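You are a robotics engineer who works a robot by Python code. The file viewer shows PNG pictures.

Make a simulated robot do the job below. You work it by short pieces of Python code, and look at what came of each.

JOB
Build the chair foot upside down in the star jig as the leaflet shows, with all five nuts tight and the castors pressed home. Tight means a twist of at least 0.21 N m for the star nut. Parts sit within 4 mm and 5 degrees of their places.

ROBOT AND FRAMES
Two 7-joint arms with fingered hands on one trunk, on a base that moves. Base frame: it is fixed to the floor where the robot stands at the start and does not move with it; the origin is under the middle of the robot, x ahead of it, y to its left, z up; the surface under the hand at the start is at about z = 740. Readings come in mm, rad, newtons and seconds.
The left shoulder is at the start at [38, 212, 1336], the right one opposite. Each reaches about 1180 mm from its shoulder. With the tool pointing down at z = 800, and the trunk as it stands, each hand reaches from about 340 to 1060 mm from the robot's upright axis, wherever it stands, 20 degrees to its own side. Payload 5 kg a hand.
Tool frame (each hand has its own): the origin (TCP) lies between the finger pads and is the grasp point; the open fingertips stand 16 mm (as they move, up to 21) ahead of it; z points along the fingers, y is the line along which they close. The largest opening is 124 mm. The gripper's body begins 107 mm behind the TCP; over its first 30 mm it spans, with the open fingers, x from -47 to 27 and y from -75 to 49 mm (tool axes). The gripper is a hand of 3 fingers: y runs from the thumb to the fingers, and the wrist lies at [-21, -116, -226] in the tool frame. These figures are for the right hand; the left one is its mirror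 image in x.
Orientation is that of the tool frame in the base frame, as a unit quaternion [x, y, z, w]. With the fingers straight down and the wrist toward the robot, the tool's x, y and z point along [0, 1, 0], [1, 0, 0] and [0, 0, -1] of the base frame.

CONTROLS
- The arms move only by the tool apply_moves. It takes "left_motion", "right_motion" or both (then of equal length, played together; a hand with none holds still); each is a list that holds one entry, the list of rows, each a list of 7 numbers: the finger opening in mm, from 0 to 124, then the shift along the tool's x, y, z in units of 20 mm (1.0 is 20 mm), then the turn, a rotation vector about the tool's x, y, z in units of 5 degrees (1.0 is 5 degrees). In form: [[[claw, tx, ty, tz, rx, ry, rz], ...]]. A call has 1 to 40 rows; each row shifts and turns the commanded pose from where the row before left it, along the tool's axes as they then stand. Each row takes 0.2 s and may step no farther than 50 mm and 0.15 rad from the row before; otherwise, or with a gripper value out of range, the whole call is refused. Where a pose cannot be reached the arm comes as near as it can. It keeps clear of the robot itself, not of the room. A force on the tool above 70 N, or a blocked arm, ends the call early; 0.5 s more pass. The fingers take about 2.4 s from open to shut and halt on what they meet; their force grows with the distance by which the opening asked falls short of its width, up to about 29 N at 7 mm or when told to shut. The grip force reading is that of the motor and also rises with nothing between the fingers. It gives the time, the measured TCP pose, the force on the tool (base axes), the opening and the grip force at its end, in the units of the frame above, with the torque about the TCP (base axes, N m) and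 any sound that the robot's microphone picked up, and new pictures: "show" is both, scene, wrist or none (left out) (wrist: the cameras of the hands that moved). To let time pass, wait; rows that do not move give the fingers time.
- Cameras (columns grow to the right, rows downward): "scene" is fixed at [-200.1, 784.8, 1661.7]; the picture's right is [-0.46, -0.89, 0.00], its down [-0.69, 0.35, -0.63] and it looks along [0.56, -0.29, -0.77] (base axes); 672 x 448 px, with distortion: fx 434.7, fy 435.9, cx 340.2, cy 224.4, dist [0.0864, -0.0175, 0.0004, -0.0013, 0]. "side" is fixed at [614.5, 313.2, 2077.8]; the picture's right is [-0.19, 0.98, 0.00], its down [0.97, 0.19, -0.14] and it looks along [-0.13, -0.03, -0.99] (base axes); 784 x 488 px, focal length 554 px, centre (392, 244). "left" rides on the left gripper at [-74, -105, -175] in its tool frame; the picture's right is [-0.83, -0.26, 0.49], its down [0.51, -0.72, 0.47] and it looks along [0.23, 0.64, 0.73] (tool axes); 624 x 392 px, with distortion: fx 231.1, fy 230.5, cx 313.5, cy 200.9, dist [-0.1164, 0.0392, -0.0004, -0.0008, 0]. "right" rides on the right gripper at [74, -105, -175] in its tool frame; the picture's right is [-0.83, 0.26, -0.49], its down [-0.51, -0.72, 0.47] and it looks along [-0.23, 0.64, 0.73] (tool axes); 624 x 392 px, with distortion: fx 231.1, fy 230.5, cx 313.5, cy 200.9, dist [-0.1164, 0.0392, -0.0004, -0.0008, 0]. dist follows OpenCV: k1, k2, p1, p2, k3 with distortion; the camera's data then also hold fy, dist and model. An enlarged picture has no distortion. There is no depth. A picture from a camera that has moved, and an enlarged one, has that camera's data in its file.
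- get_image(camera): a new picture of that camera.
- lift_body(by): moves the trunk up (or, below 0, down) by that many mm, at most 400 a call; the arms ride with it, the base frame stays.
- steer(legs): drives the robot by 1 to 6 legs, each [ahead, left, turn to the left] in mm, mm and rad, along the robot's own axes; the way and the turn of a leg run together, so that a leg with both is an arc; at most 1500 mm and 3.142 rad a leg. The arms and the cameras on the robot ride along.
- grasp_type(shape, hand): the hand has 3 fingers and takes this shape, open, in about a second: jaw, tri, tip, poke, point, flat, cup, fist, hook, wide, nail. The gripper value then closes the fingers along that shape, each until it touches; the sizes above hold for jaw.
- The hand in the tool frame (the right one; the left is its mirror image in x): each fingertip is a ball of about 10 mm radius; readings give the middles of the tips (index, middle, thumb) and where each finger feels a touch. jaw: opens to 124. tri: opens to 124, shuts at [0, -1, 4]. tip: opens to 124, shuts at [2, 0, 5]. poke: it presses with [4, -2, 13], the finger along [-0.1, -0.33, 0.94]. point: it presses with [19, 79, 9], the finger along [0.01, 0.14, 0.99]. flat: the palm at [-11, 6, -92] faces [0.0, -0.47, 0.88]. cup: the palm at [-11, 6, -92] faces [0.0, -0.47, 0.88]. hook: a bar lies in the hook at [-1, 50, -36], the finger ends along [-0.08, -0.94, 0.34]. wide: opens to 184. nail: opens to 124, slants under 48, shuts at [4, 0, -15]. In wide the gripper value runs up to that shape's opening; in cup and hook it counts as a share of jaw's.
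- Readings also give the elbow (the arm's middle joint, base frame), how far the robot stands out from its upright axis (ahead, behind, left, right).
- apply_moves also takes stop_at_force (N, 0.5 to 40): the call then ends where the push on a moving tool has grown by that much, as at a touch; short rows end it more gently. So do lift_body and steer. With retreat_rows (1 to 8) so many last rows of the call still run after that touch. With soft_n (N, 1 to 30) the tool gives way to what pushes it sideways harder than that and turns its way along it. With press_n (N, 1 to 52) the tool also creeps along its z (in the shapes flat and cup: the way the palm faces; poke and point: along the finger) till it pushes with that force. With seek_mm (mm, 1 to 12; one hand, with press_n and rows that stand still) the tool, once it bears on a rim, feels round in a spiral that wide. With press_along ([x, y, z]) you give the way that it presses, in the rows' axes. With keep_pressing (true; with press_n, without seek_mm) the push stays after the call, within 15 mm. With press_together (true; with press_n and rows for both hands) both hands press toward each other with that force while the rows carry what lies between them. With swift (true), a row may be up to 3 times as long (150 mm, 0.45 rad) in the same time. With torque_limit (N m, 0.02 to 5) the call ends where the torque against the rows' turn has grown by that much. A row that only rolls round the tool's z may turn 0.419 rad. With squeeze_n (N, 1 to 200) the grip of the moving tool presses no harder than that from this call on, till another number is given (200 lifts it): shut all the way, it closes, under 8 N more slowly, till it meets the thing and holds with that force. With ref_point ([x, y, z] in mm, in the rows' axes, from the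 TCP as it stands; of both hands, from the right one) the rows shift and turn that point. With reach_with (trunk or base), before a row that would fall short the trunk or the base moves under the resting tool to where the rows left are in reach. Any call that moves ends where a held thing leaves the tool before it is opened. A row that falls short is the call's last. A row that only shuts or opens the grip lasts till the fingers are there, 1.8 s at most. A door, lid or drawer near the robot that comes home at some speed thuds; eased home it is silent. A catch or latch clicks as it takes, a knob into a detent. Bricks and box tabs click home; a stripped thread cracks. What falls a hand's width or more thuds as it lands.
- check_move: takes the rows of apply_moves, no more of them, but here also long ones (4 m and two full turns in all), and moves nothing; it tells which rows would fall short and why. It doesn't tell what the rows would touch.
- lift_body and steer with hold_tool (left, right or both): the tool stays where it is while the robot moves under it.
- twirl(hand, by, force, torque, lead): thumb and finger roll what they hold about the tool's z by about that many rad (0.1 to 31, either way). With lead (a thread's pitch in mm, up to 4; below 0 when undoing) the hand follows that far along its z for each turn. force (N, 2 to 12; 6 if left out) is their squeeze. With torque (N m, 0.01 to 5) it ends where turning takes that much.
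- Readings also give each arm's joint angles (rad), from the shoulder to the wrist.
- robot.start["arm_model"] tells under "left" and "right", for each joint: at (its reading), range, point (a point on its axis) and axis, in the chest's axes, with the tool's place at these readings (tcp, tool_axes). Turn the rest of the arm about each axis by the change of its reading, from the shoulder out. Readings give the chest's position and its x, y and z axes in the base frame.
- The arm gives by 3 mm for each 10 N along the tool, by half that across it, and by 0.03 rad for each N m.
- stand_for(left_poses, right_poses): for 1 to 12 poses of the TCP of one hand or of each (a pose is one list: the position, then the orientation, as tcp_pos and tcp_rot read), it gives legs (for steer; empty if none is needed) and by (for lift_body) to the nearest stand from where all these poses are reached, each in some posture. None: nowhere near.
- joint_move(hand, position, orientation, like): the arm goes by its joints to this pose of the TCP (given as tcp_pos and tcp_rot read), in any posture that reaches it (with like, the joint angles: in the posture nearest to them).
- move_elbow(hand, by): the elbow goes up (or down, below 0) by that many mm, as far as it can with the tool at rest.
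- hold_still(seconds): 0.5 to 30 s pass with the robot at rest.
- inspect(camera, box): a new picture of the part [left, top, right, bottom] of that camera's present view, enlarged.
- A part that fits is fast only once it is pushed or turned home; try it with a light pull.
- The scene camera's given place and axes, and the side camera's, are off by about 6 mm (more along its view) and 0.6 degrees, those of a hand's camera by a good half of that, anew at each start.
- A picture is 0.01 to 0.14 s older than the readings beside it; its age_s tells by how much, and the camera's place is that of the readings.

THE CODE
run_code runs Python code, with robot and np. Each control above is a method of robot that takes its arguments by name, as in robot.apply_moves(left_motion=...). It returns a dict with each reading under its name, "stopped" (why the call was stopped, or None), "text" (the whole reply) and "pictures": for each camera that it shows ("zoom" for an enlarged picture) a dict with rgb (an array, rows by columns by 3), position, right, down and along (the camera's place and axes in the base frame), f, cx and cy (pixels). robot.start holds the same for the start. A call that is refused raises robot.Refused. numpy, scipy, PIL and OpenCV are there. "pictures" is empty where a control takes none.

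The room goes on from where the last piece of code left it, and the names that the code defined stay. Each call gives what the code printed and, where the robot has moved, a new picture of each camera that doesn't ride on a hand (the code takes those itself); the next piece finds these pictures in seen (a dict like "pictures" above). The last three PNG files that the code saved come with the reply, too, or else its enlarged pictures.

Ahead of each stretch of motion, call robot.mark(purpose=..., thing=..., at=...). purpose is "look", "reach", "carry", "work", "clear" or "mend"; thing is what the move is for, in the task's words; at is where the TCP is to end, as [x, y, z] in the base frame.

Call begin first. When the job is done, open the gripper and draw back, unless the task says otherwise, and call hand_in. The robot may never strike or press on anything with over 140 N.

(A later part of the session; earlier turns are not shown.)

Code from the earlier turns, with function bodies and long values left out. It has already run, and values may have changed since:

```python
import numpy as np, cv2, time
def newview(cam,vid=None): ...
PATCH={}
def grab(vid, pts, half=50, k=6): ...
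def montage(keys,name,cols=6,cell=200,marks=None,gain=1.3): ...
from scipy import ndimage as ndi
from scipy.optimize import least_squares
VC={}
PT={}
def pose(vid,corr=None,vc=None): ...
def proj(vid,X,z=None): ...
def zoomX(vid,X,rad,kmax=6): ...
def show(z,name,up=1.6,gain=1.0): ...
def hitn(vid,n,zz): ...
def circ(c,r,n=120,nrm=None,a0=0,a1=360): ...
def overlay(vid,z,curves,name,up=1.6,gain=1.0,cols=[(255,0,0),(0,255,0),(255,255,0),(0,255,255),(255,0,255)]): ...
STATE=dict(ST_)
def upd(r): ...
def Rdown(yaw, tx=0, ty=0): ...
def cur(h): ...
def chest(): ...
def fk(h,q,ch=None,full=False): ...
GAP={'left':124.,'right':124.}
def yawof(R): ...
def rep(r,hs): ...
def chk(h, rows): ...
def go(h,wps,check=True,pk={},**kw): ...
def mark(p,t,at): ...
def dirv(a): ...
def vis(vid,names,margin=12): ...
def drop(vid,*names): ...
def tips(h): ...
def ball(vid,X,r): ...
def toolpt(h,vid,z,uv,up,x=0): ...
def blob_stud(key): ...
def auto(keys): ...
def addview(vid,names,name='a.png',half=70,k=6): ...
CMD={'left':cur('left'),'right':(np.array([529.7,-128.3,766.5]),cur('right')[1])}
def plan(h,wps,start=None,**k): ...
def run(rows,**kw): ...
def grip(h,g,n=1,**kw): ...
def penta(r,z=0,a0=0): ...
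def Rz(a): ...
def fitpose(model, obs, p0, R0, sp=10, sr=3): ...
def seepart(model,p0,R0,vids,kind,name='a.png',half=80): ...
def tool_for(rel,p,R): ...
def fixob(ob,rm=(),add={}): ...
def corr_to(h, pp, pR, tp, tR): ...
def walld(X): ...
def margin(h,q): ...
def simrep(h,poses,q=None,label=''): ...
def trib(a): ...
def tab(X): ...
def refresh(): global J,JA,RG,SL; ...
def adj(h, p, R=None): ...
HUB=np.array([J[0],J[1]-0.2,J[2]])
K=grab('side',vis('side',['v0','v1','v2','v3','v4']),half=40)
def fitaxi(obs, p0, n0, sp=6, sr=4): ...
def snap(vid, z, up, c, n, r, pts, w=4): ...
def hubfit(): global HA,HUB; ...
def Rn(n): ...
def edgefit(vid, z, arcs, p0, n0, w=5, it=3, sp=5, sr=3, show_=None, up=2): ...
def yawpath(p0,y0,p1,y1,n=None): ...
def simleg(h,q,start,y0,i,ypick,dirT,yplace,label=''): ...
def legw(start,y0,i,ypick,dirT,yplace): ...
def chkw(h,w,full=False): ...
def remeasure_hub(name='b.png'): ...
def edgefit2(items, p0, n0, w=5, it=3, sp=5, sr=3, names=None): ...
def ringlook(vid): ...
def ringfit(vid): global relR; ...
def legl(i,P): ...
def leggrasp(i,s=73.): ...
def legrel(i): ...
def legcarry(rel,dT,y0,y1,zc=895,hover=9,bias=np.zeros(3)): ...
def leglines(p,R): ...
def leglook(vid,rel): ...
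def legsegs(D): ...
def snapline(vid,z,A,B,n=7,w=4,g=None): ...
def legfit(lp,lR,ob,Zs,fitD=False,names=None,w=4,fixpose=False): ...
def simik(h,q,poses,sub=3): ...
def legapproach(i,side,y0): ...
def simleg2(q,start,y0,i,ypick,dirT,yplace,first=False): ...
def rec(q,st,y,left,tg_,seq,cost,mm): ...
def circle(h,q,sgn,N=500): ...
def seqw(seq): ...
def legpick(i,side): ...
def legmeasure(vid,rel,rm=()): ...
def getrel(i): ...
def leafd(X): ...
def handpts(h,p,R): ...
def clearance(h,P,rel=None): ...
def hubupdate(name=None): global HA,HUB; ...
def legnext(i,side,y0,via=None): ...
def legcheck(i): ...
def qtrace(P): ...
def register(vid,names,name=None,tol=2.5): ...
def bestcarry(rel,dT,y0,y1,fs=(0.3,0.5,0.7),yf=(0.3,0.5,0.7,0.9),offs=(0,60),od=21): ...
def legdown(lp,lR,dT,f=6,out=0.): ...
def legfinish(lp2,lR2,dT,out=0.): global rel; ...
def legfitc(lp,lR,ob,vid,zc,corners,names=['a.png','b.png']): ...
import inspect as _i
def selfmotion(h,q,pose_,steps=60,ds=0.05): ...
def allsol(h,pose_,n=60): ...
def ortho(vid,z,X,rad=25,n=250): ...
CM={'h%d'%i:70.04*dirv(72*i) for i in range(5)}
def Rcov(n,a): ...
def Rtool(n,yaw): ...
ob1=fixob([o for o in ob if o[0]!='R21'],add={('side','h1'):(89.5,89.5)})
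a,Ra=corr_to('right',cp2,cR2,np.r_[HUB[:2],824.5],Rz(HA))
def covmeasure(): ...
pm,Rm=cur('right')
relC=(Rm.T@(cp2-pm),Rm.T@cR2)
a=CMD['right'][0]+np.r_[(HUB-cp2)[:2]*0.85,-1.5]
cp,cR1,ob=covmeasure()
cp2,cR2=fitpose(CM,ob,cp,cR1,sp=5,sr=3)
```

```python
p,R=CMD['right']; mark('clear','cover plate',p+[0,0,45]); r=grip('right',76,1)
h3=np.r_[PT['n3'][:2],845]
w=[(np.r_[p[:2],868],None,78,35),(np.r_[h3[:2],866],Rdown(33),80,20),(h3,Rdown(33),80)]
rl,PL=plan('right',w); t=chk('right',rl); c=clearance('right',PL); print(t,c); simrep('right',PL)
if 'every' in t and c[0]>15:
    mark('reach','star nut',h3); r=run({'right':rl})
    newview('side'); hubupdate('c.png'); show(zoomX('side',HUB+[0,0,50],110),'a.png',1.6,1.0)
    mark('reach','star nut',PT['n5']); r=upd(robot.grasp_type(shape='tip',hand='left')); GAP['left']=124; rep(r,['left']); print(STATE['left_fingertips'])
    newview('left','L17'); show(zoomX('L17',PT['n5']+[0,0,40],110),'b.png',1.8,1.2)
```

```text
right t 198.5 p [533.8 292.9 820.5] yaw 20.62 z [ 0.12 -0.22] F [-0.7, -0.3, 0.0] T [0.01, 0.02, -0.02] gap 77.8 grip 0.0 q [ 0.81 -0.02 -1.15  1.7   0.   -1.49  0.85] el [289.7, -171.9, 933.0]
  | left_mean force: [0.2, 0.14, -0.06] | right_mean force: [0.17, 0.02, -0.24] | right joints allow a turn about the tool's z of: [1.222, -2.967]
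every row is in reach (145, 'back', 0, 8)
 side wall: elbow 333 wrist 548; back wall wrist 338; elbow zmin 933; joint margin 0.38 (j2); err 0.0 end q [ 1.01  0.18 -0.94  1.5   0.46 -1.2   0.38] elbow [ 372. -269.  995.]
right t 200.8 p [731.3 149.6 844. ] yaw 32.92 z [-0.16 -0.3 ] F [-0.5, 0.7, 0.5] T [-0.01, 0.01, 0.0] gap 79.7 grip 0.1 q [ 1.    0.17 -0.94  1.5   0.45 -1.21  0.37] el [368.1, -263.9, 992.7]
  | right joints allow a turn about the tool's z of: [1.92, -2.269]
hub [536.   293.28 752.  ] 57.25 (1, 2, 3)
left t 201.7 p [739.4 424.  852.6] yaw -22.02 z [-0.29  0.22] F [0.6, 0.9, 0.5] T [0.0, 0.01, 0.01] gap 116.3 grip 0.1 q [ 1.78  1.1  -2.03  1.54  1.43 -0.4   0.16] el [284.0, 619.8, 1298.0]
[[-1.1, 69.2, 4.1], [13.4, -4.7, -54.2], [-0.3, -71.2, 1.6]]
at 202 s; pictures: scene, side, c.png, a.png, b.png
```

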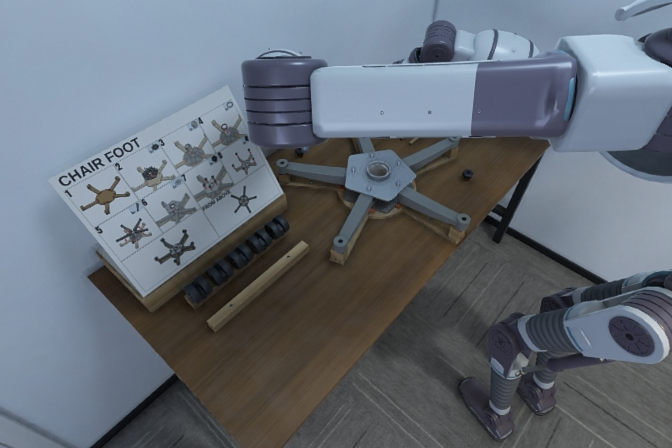

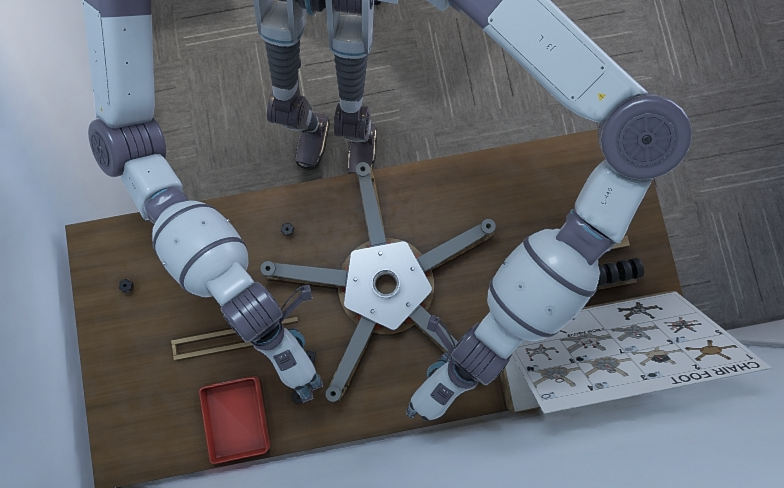

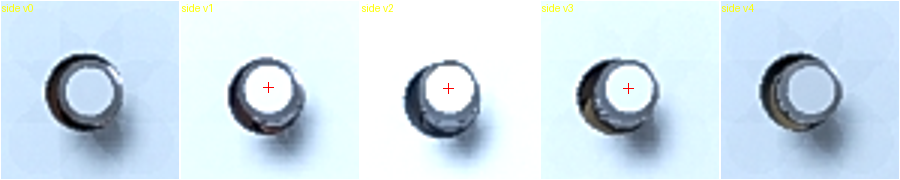

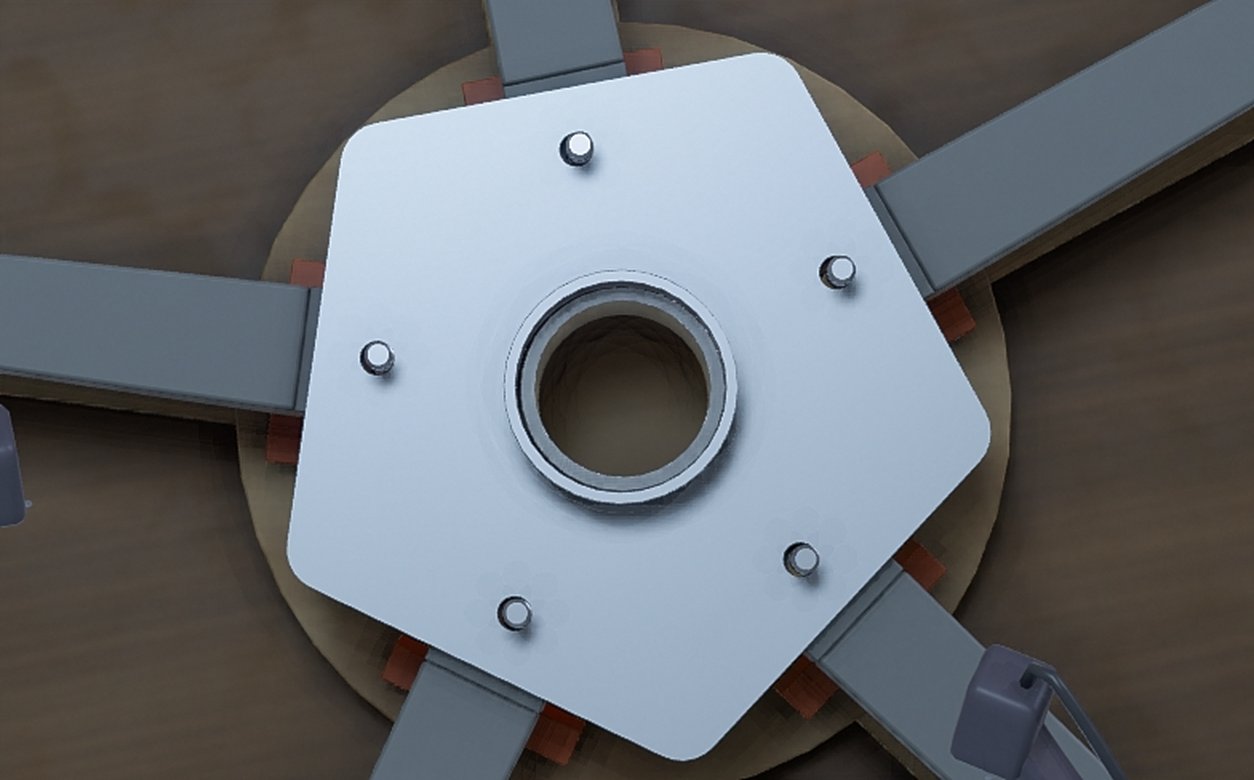

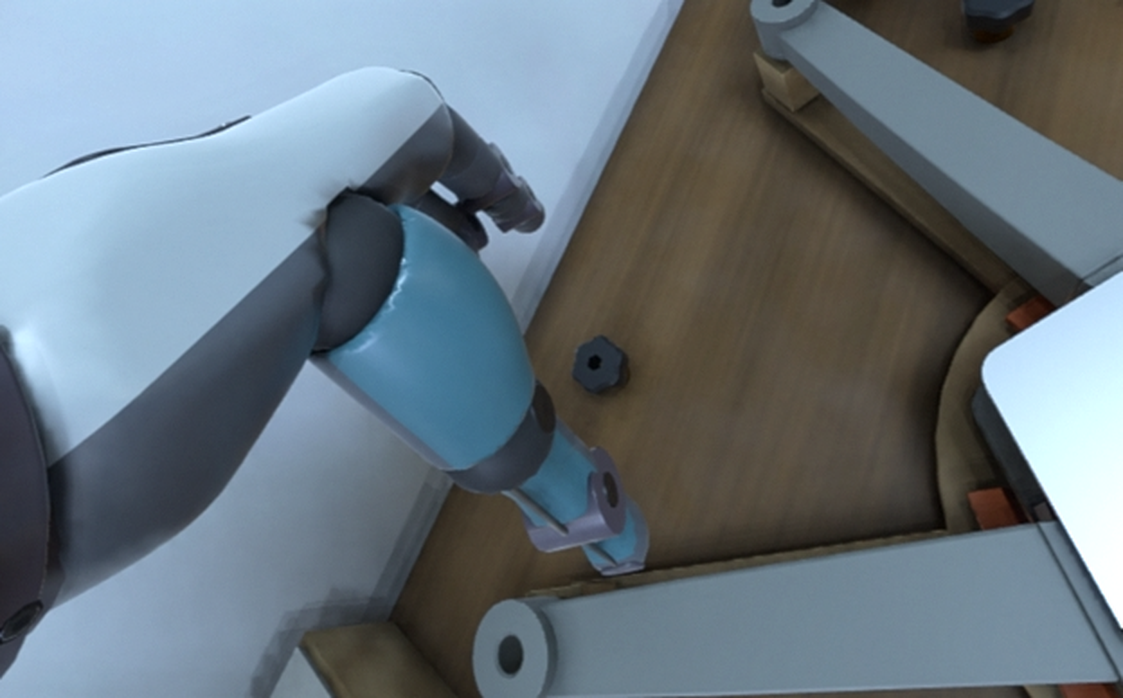

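```python
def nutapproach(h,k,yaw,via=(),zh=790.,v=30):
    sx=1 if h=='right' else -1; Rg=Rdown(yaw); N=np.r_[PT['n%d'%k][:2],0]; tg=N-Rg@np.array([1.0*sx,0,0]); off=(CMD[h][0]-cur(h)[0])*0.6
    w=list(via)+[(tg+off+[0,0,zh+35],Rg,48,22),(tg+off+[0,0,zh],Rg,42)]
    rl,PL=plan(h,w,v=v); t=chk(h,rl); c=clearance(h,PL); print(t,c); simrep(h,PL)
    if 'every' not in t or c[0]<15: return False
    mark('reach','star nut',tg+[0,0,765.5]); r=run({h:rl})
    pm,Rm=cur(h); print('nut in tool',Rm.T@(PT['n%d'%k]-pm),STATE[h+'_fingertips']); return not r['stopped']
ok=nutapproach('left',5,-22)
newview('left','L18'); z=zoomX('L18',PT['n5']+[0,0,10],45)
overlay('L18',z,[np.array([PT['n5']]),circ(PT['n5']-[0,0,1.5],15.8)]+[np.array([t]) for t in tips('left')[[0,2]]],'a.png',1.8,1.3)
z=zoomX('side',PT['n5']+[0,0,10],45); overlay('side',z,[np.array([PT['n5']]),circ(PT['n5']-[0,0,1.5],15.8)]+[np.array([t]) for t in tips('left')[[0,2]]],'b.png',1.4,1.3)
```

```text
every row is in reach (26, 'back', 0, 9)
 side wall: elbow 1161 wrist 941; back wall wrist 165; elbow zmin 1267; joint margin 0.53 (j3); err 0.0 end q [ 1.66  1.   -2.01  1.36  1.61 -0.32 -0.03] elbow [ 315.  597. 1267.]
left t 206.8 p [766.  436.5 788. ] yaw -22.02 z [-0.29  0.22] F [-0.9, 0.3, -0.4] T [-0.03, 0.0, -0.01] gap 42.0 grip 0.0 q [ 1.65  1.   -2.    1.35  1.61 -0.33 -0.03] el [314.7, 598.6, 1263.4]
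  | left joints allow a turn about the tool's z of: [0.0, 0.0]
nut in tool [-2.49  0.4  19.81] [[-1.1, 30.5, 6.2], [11.4, -3.7, -56.8], [-0.8, -31.9, 4.3]]
at 207 s; pictures: scene, side, a.png, b.png
```

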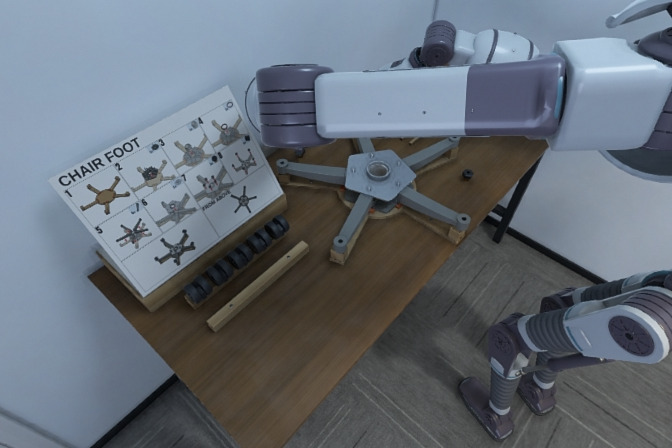

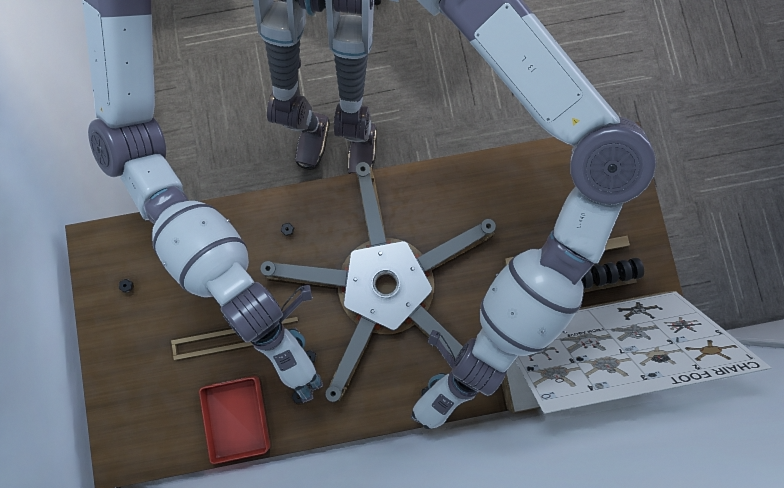

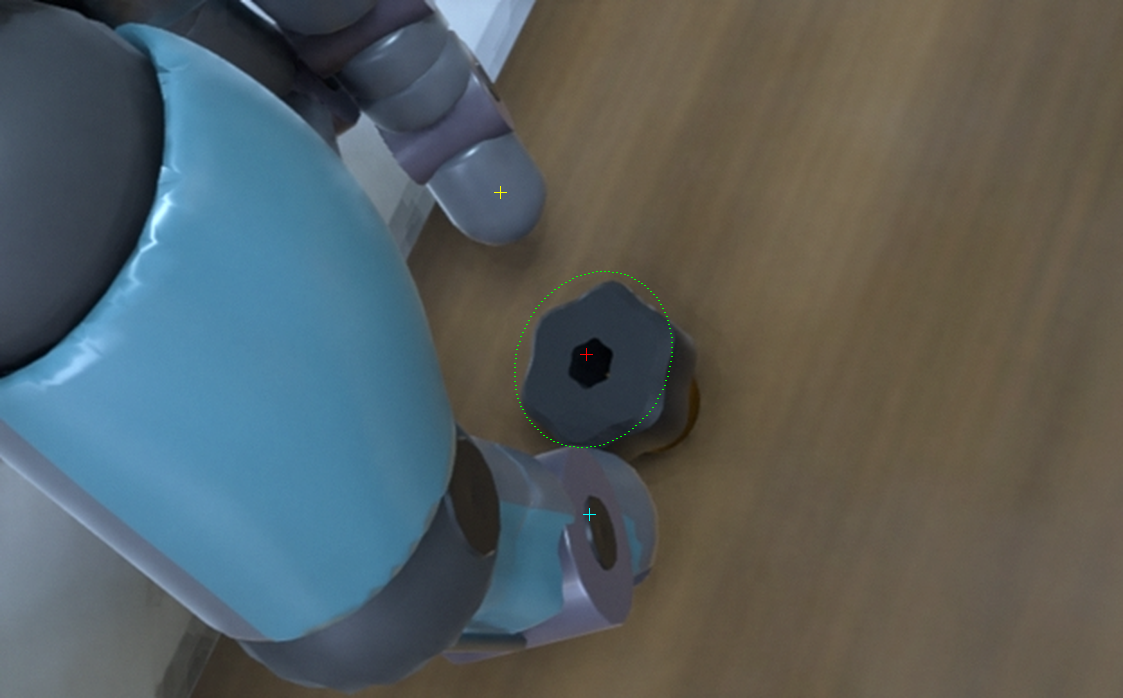

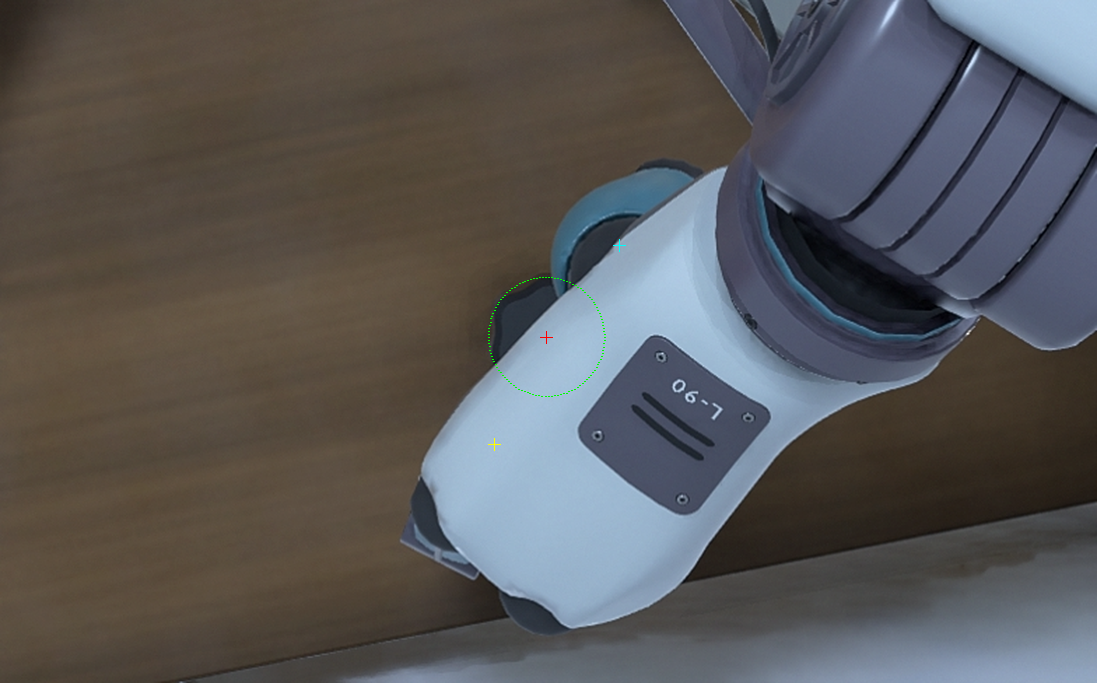

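```python
def nuthole(vid,X,name='c.png',half=70):
    ob=seepart({'n':np.zeros(3)},X,np.eye(3),[vid],'hole',name=name,half=half)
    return ob[0][2] if ob else None
xy=nuthole('L18',PT['n5']); Xh=hitn('L18',xy,768.2); pm,Rm=cur('left'); print('by hand cam',Rm.T@(Xh-pm),'by side',Rm.T@(PT['n5']-pm))
def nutpick(h,k,X,sq=9):
    pm,Rm=cur(h); T=np.array(STATE[h+'_fingertips']); mid=(T[0]+T[2])/2; sx=1 if h=='right' else -1
    want=np.array([1.0*sx,0.2,5.0-7.0])   # top of the nut in the tool frame
    d=Rm@(Rm.T@(X-pm)-want); t=CMD[h][0]+d; mark('reach','star nut',pm+d)
    r=go(h,[(t-d*[0,0,0.45],None,42,4),(t,None,40)],pk=dict(v=9,acc=0.5),stop_at_force=4)
    if r['stopped']: return None
    r=grip(h,0,3,squeeze_n=sq)
    if r[h+'_grip_force']<sq*0.7: r=grip(h,0,2)
    pm,Rm=cur(h); print(STATE[h+'_fingertips'],'nut in tool',Rm.T@(X-pm)); return r
r=nutpick('left',5,(Xh+PT['n5'])/2)
newview('left','L19'); xy=nuthole('L19',PT['n5']); Xh=hitn('L19',xy,768.2); pm,Rm=cur('left'); print('by hand cam',Rm.T@(Xh-pm),'by side',Rm.T@(PT['n5']-pm))
z=zoomX('L19',PT['n5']-[0,0,10],35); show(z,'a.png',1.8,1.4)
show(zoomX('scene',PT['n5']-[0,0,10],35),'b.png',1.6,1.5)
```

```text
by hand cam [-2.7  -1.47 19.8 ] by side [-2.49  0.4  19.81]
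left t 208.1 p [763.5 435.5 768.1] yaw -22.02 z [-0.13  0.19] F [0.1, 1.0, -0.2] T [0.03, -0.02, -0.01] gap 39.6 grip 0.1 q [ 1.61  0.98 -1.99  1.32  1.62 -0.3  -0.05] el [316.6, 593.9, 1254.1]
  | left joints allow a turn about the tool's z of: [0.0, 0.0]
left t 209.8 p [763.2 435.6 767.9] yaw -22.02 z [-0.29  0.22] F [0.2, 0.1, 0.1] T [-0.03, -0.01, 0.01] gap 26.0 grip 9.2 q [ 1.61  0.98 -1.99  1.32  1.62 -0.3  -0.04] el [316.6, 593.9, 1254.1]
  | left_mean force: [0.06, -0.17, -0.02] | left_touch: [[0.4, 16.5, 5.5], -, [-0.3, -16.0, 4.0]] | right_mean force: [0.03, -0.04, 0.11] | left joints allow a turn about the tool's z of: [0.0, 0.0]
[[-2.6, 21.8, 4.5], [12.2, -3.2, -67.8], [-0.3, -24.7, 3.1]] nut in tool [-0.68  1.6  -0.3 ]
by hand cam [ 0.74  0.85 -0.3 ] by side [-0.58  2.54 -0.3 ]
at 210 s; pictures: scene, side, c.png, a.png, b.png
```

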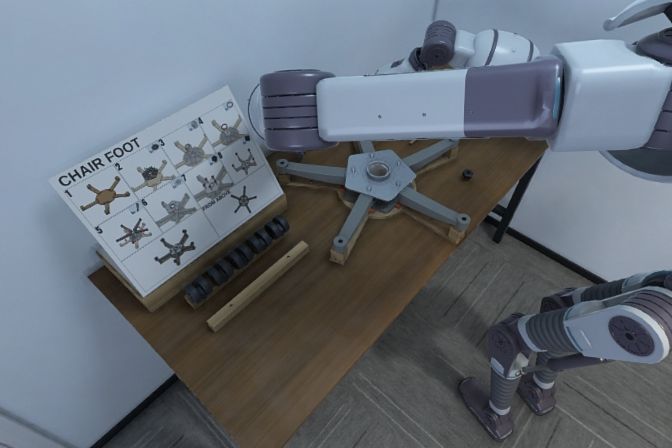

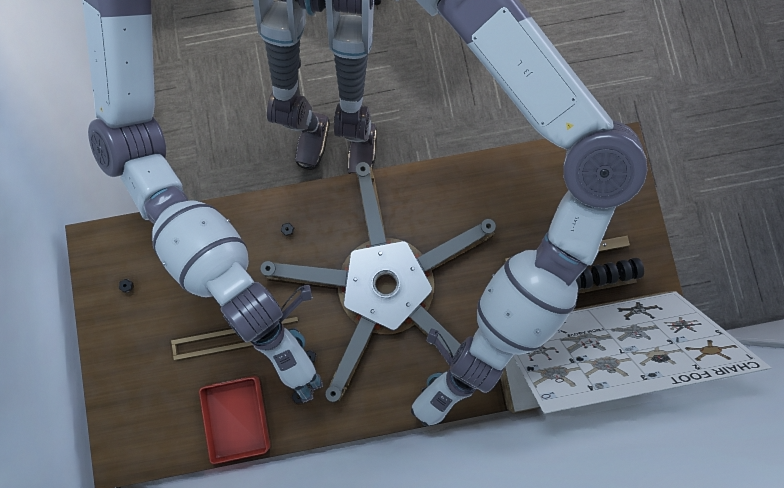

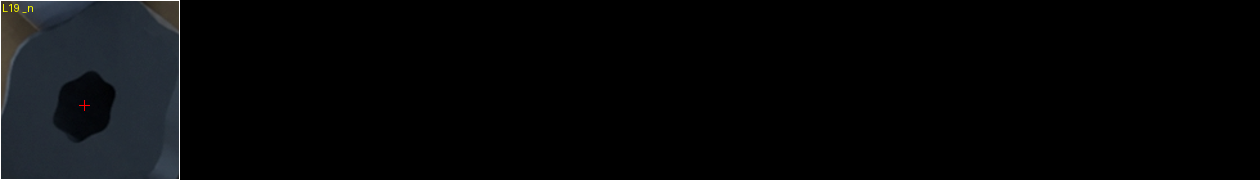

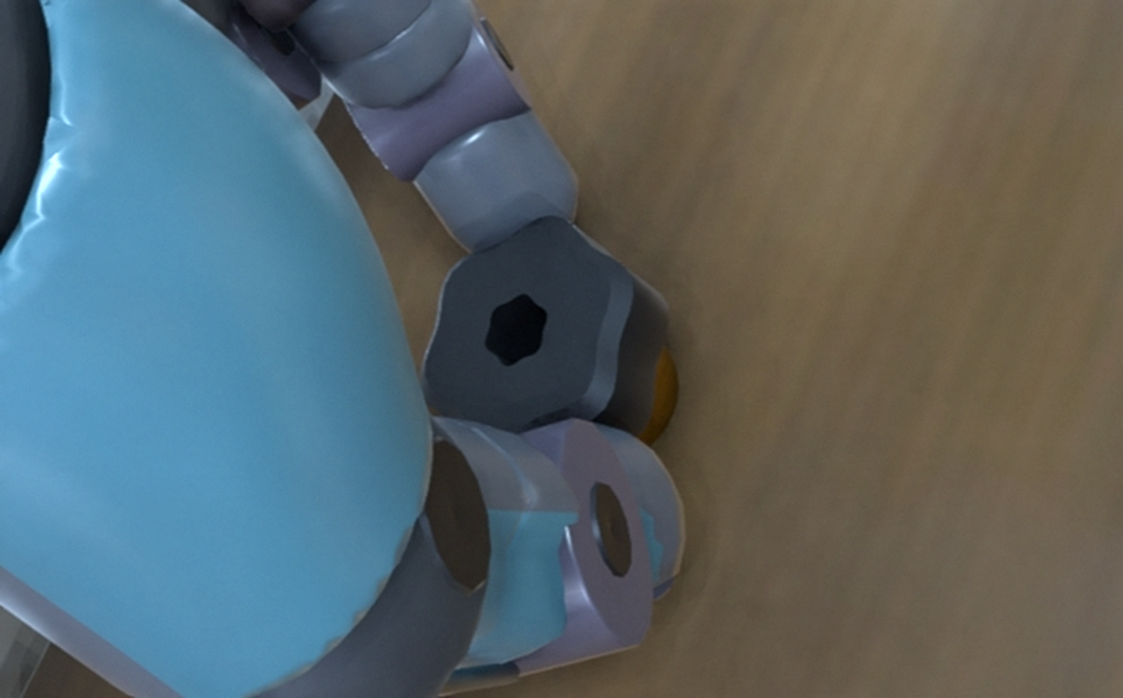

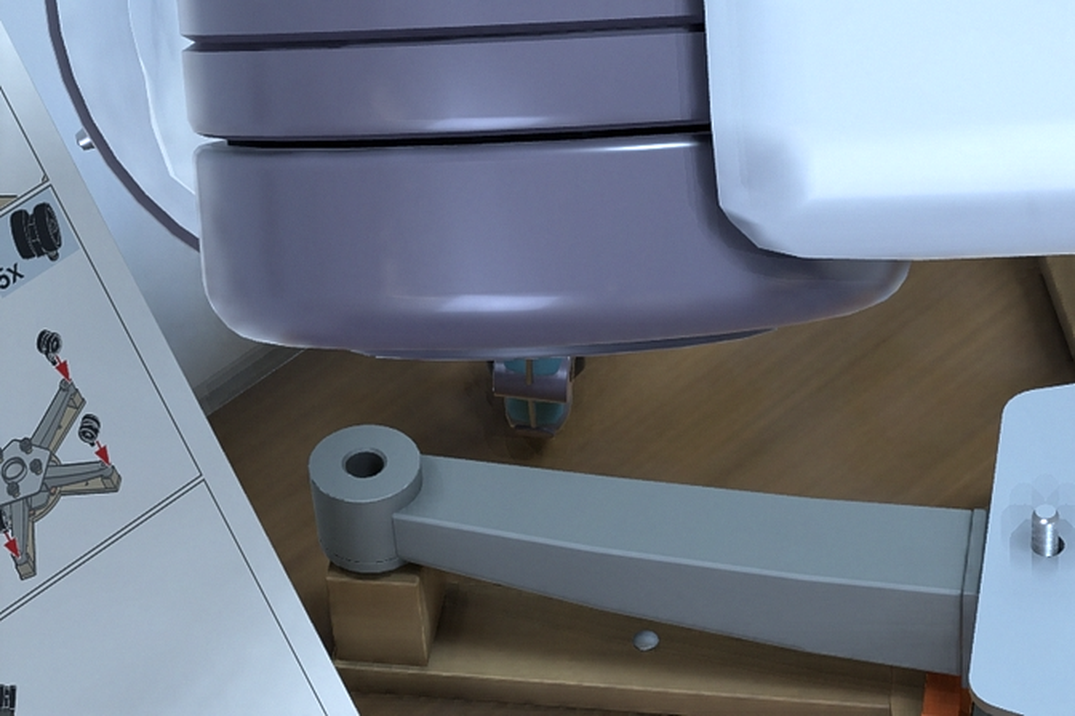

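```python
def segd(p,q,a,b):
    t=np.linspace(0,1,60)[:,None]; P=p+(q-p)*t; u=np.clip((P-a)@(b-a)/((b-a)@(b-a)),0,1)[:,None]; return np.linalg.norm(P-(a+(b-a)*u),axis=1).min()
def occl(P,X,cam='scene'):
    C=pose(cam)[1]; return round(min(segd(C,X,P[1],P[3]),segd(C,X,P[3],P[5]))-70)
pm,Rm=cur('left'); relN=np.array([0.0,0.5,-0.3]); p,R=CMD['left']
for yaw in (-22,0,15):
    Rt=Rdown(yaw); tpN=PT['v4']+[0,0,28+10]-Rt@relN
    w=[(np.r_[p[:2],872],None,None,70),(np.r_[tpN[:2],872],Rt,None,14),(tpN,Rt,None)]
    rl,PL=plan('left',w,v=36); o=simik('left',STATE['left_joint angles'],PL); print(yaw,o[-1][0].round(2),o[-1][1][3].round(),occl(o[-1][1],PT['v4']),clearance('left',PL))
    S=selfmotion('left',o[-1][0],PL[-1][:2],steps=50)
    for s in S[::10]:
        if s[3][0]>0: print('   ',s[0],s[1].round(2),s[2].round(),np.round(s[3],2),occl(fk('left',s[1],chest(),True)[2],PT['v4']))
```

```text
-22 [ 1.7   1.32 -2.01  2.04  0.75 -0.53  0.78] [ 182.  667. 1299.] -47 (27, 'back', 0, 0)
    -9 [ 1.97  1.28 -2.32  2.04  0.67 -0.47  0.92] [ 203.  662. 1331.] [0.25 3.  ] -15
    0 [ 1.7   1.32 -2.01  2.04  0.75 -0.53  0.78] [ 182.  667. 1299.] [0.48 4.  ] -47
    10 [ 1.39  1.34 -1.64  2.04  0.8  -0.59  0.67] [ 164.  670. 1270.] [0.48 4.  ] -60
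    20 [ 1.07  1.34 -1.28  2.04  0.83 -0.65  0.58] [ 147.  669. 1241.] [0.48 4.  ] -38
    30 [ 0.75  1.29 -0.91  2.04  0.86 -0.72  0.48] [ 129.  664. 1206.] [0.48 4.  ] -39
    40 [ 0.47  1.19 -0.55  2.04  0.88 -0.83  0.34] [ 104.  649. 1152.] [0.48 4.  ] -54
0 [ 1.64  1.29 -1.96  2.11  0.48 -0.82  1.34] [ 194.  663. 1289.] -45 (27, 'back', 0, 0)
    -9 [ 1.92  1.24 -2.28  2.11  0.44 -0.77  1.47] [ 218.  656. 1325.] [0.29 3.  ] -9
    0 [ 1.64  1.29 -1.96  2.11  0.48 -0.82  1.34] [ 194.  663. 1289.] [0.4 4. ] -45
    10 [ 1.33  1.31 -1.59  2.11  0.51 -0.86  1.23] [ 173.  665. 1256.] [0.4 4. ] -63
    20 [ 1.    1.3  -1.23  2.11  0.53 -0.91  1.13] [ 154.  663. 1223.] [0.4 4. ] -46
    30 [ 0.7   1.24 -0.86  2.11  0.54 -0.97  1.01] [ 131.  656. 1181.] [0.4 4. ] -65
    40 [ 0.43  1.12 -0.51  2.11  0.55 -1.05  0.84] [ 102.  634. 1119.] [0.4 4. ] -53
15 [ 1.63  1.25 -1.95  2.14  0.44 -1.04  1.61] [ 214.  654. 1283.] -35 (27, 'back', 0, 0)
    -9 [ 1.91  1.19 -2.27  2.14  0.43 -0.99  1.74] [ 242.  645. 1324.] [0.29 3.  ] 5
    0 [ 1.63  1.25 -1.95  2.14  0.44 -1.04  1.61] [ 214.  654. 1283.] [0.38 4.  ] -35
    10 [ 1.31  1.27 -1.58  2.14  0.44 -1.08  1.5 ] [ 190.  657. 1245.] [0.38 4.  ] -67
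    20 [ 1.    1.25 -1.22  2.14  0.44 -1.13  1.39] [ 167.  655. 1206.] [0.38 4.  ] -55
    30 [ 0.69  1.19 -0.85  2.14  0.43 -1.18  1.26] [ 141.  645. 1158.] [0.38 4.  ] -60
    40 [ 0.43  1.04 -0.51  2.14  0.41 -1.26  1.08] [ 108.  616. 1089.] [0.38 4.  ] -33
at 210 s; pictures: none, as the robot has not moved
```

```python
def nutcarry(h,i,yaw,relN,hov=14,via=()):
    p,R=CMD[h]; Rt=Rdown(yaw); tpN=PT['v%d'%i]+[0,0,28+hov]-Rt@relN; off=(p-cur(h)[0])*[0.5,0.5,0]
    w=[(np.r_[p[:2],874],None,None,75)]+list(via)+[(np.r_[tpN[:2],874]+off,Rt,None,12),(tpN+off,Rt,None)]
    rl,PL=plan(h,w,v=38); t=chk(h,rl); c=clearance(h,PL); print(t,c); simrep(h,PL)
    if 'every' not in t or c[0]<15: return None
    mark('carry','star nut',tpN); return run({h:rl})
r=nutcarry('left',4,0,relN)
newview('left','L20'); pm,Rm=cur('left'); Xn=pm+Rm@relN
z=zoomX('L20',Xn-[0,0,25],35); overlay('L20',z,[np.array([Xn]),circ(Xn-[0,0,28],8),circ(PT['v4'],2.8,40)],'a.png',1.8,1.3)
show(zoomX('L20',HUB+[0,0,66],130),'b.png',1.8,1.0)
```

```text
every row is in reach (27, 'back', 0, 0)
 side wall: elbow 1160 wrist 900; back wall wrist 167; elbow zmin 1259; joint margin 0.39 (j4); err 0.0 end q [ 1.66  1.29 -1.97  2.12  0.49 -0.82  1.34] elbow [ 194.  663. 1292.]
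left t 212.3 p [575.  351.6 859. ] yaw -0.00 z [0.08 0.08] F [0.1, 0.0, -0.2] T [-0.04, -0.03, -0.02] gap 26.1 grip 8.7 q [ 1.61  1.3  -1.91  2.11  0.49 -0.83  1.32] el [191.6, 664.0, 1288.1]
  | left_touch: [[-1.2, 16.3, 5.1], -, [0.5, -15.9, 4.4]] | left joints allow a turn about the tool's z of: [0.524, -2.094]
at 212 s; pictures: scene, side, a.png, b.png
```

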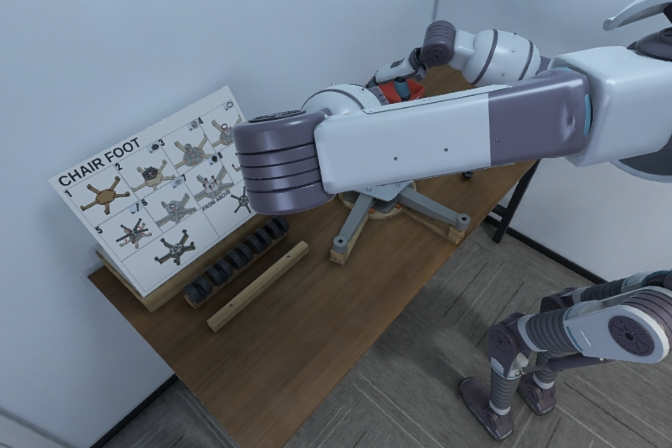

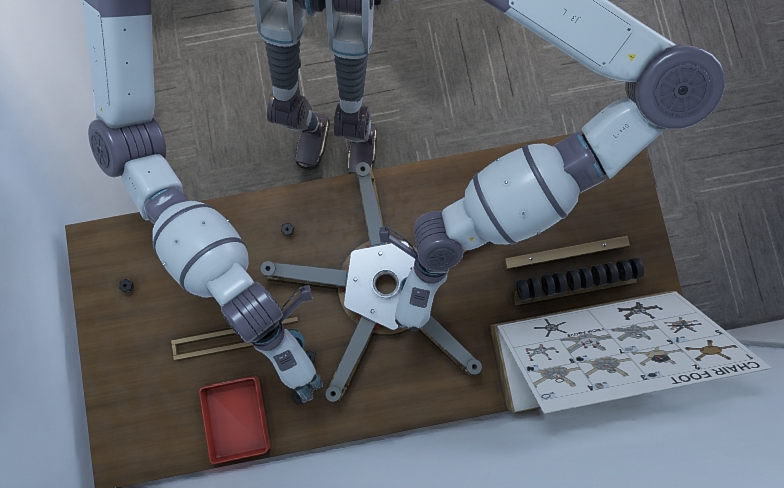

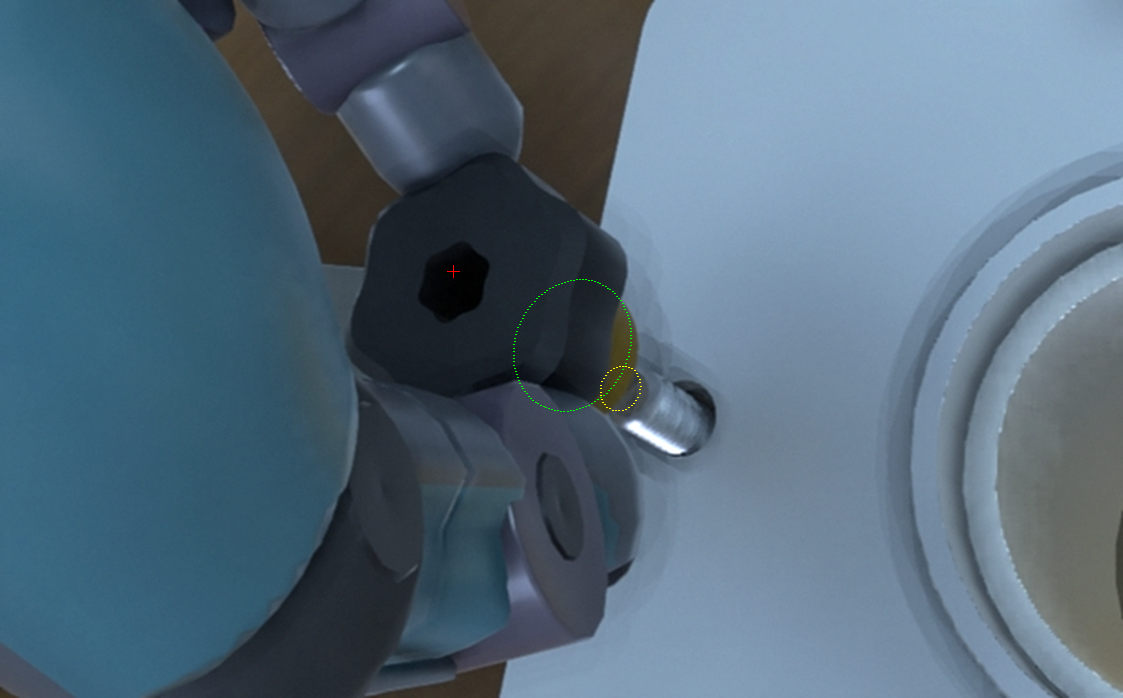

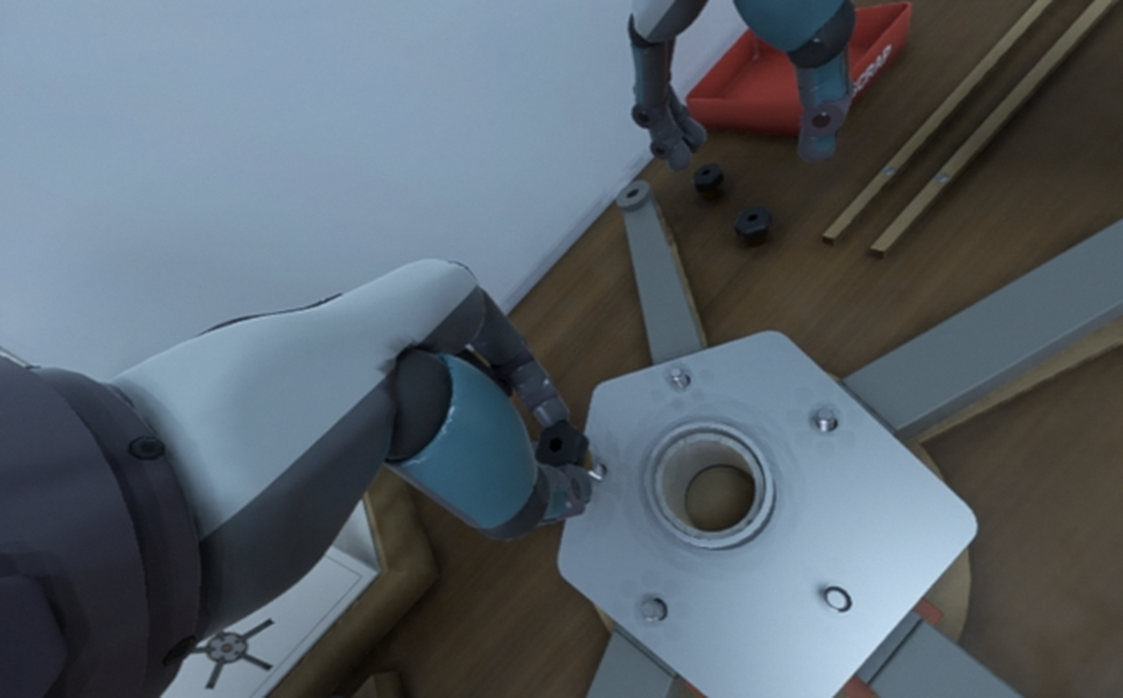

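```python
newview('right','R22'); print(proj('R22',PT['v4']),proj('R22',PT['v0']))
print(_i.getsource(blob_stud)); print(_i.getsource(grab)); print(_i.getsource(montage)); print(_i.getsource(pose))
K=grab('L20',['v0','v1','v2','v3','v4'],half=60); M={}
for k in K:
    uv=blob_stud(k)
    if uv is not None: M[k]=uv
montage(K,'c.png',cols=5,cell=240,marks=M)
```

```text
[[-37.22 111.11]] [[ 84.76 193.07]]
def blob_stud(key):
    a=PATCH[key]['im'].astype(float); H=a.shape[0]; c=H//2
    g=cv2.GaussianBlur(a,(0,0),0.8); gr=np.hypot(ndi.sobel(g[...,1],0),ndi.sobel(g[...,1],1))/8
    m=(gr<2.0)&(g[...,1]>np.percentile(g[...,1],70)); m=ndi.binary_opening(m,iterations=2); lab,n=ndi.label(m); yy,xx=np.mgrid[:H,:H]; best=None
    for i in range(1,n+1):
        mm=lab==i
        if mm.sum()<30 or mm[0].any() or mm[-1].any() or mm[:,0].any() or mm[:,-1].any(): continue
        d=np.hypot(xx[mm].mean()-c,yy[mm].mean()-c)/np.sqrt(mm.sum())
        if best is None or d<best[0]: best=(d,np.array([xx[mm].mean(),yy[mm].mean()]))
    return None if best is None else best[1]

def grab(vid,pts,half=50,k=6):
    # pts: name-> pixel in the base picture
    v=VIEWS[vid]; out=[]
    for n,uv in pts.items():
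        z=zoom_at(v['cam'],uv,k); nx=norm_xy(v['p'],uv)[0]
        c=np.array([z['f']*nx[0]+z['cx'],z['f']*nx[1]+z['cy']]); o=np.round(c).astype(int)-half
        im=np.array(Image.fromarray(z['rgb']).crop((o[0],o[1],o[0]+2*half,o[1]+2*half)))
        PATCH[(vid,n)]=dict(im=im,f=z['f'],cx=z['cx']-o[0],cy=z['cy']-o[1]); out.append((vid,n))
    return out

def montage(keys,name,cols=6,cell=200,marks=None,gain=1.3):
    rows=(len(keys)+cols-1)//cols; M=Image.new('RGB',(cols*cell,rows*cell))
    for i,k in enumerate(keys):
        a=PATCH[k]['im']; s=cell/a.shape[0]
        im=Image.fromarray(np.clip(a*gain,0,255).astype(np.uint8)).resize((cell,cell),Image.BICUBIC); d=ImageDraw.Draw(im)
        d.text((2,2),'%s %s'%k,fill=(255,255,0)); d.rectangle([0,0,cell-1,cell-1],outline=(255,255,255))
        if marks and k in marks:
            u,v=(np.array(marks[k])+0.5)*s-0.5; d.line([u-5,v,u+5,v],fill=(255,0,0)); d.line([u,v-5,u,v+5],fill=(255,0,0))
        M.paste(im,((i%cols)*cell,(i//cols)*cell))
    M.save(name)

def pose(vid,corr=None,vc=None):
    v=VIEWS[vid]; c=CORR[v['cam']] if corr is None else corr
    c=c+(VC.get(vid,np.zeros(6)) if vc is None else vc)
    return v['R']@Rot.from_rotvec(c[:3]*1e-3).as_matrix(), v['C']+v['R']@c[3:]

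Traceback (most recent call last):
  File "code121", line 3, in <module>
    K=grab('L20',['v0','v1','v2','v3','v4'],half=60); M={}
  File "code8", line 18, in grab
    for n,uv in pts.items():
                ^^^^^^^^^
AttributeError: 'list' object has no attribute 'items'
at 212 s; pictures: none, as the robot has not moved
```

```python
K=grab('L20',vis('L20',['v0','v1','v2','v3','v4']),half=50); M={}
for k in K:
    uv=blob_stud(k)
    if uv is not None: M[k]=uv
montage(K,'c.png',cols=5,cell=250,marks=M)
```

```text
at 212 s; pictures: c.png
```

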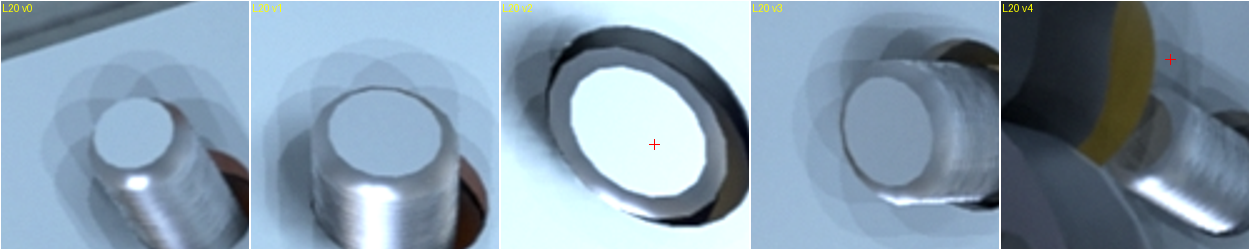

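```python
def cmatch(key,X,r,nrm=(0,0,1),rad=14,shape=None):
    # shift of a projected circle that best fits the edges in a patch; returns the pixel of the centre
    P=PATCH[key]; R,C=pose(key[0]); pr=lambda Q:(lambda Y:np.c_[Y[:,0]/Y[:,2]*P['f']+P['cx'],Y[:,1]/Y[:,2]*P['f']+P['cy']]-0.5)((np.atleast_2d(Q)-C)@R)
    g=cv2.GaussianBlur(P['im'].astype(np.float32).mean(2),(0,0),0.8); gx,gy=cv2.Sobel(g,cv2.CV_32F,1,0),cv2.Sobel(g,cv2.CV_32F,0,1)
    U=pr(circ(X,r,61,nrm)[:-1] if shape is None else shape); T=np.roll(U,-1,0)-np.roll(U,1,0); N=np.c_[T[:,1],-T[:,0]]; N/=np.linalg.norm(N,axis=1)[:,None]
    def sc(d):
        V=(U+d).T[::-1]; v=np.abs(ndi.map_coordinates(gx,V,order=1)*N[:,0]+ndi.map_coordinates(gy,V,order=1)*N[:,1]); return np.sqrt(np.minimum(v,120)).mean()
    D=[np.array([a,b],float) for a in range(-rad,rad+1) for b in range(-rad,rad+1)]; d=max(D,key=sc)
    d=max([d+[a,b] for a in np.arange(-1,1.01,.25) for b in np.arange(-1,1.01,.25)],key=sc)
    return pr(X)[0]+d,sc(d)
def pxy(key,uv): P=PATCH[key]; return np.array([(uv[0]+0.5-P['cx'])/P['f'],(uv[1]+0.5-P['cy'])/P['f']])
def regpts(vid,O):
    def res(x):
        R,C=pose(vid,None,x); o=[]
        for X,xy in O: Y=(X-C)@R; o+=list((Y[:2]/Y[2]-xy)*Y[2]/0.15)
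        return np.r_[o,x/np.array([2,2,2,.6,.6,.6])]
    s=least_squares(res,np.zeros(6),loss='cauchy',f_scale=2); VC[vid]=s.x; print('registered',vid,len(O),s.x,'res',np.abs(s.fun[:-6]).round(1).max())
VC.pop('L20',None)
M={k:cmatch(k,PT[k[1]],2.85)[0] for k in K}; montage(K,'c.png',cols=5,cell=250,marks=M)
regpts('L20',[(PT[k[1]],pxy(k,M[k])) for k in K[:4]])
def star(c,R,a0,r0=14.75,amp=1.05,n=72): 
    a=np.radians(np.arange(n)*360/n); r=r0+amp*np.cos(6*(a-np.radians(a0))); return c+np.c_[r*np.cos(a),r*np.sin(a),0*a]@R.T
xy=nuthole('L20',Xn,'b.png'); Xt=hitn('L20',xy,Xn[2]); print('nut top',Xt,'stud',PT['v4'],Xt-PT['v4'],'in tool',Rm.T@(Xt-pm))
z=zoomX('L20',Xn-[0,0,20],25); I3=np.eye(3)
overlay('L20',z,[star(Xt,I3,30,13.3,0.95),star(Xt-[0,0,1.5],I3,30),star(Xt-[0,0,14],I3,30),circ(Xt-[0,0,28],8),circ(PT['v4'],2.85,40)],'a.png',1.8,1.8)
```

```text
registered L20 4 [ 0.86 -0.7   0.3  -0.6  -0.35 -0.32] res 0.2
nut top [575.03 352.49 859.3 ] stud [573.89 352.19 818.  ] [ 1.15  0.3  41.3 ] in tool [ 0.89  0.03 -0.3 ]
at 212 s; pictures: c.png, b.png, a.png
```

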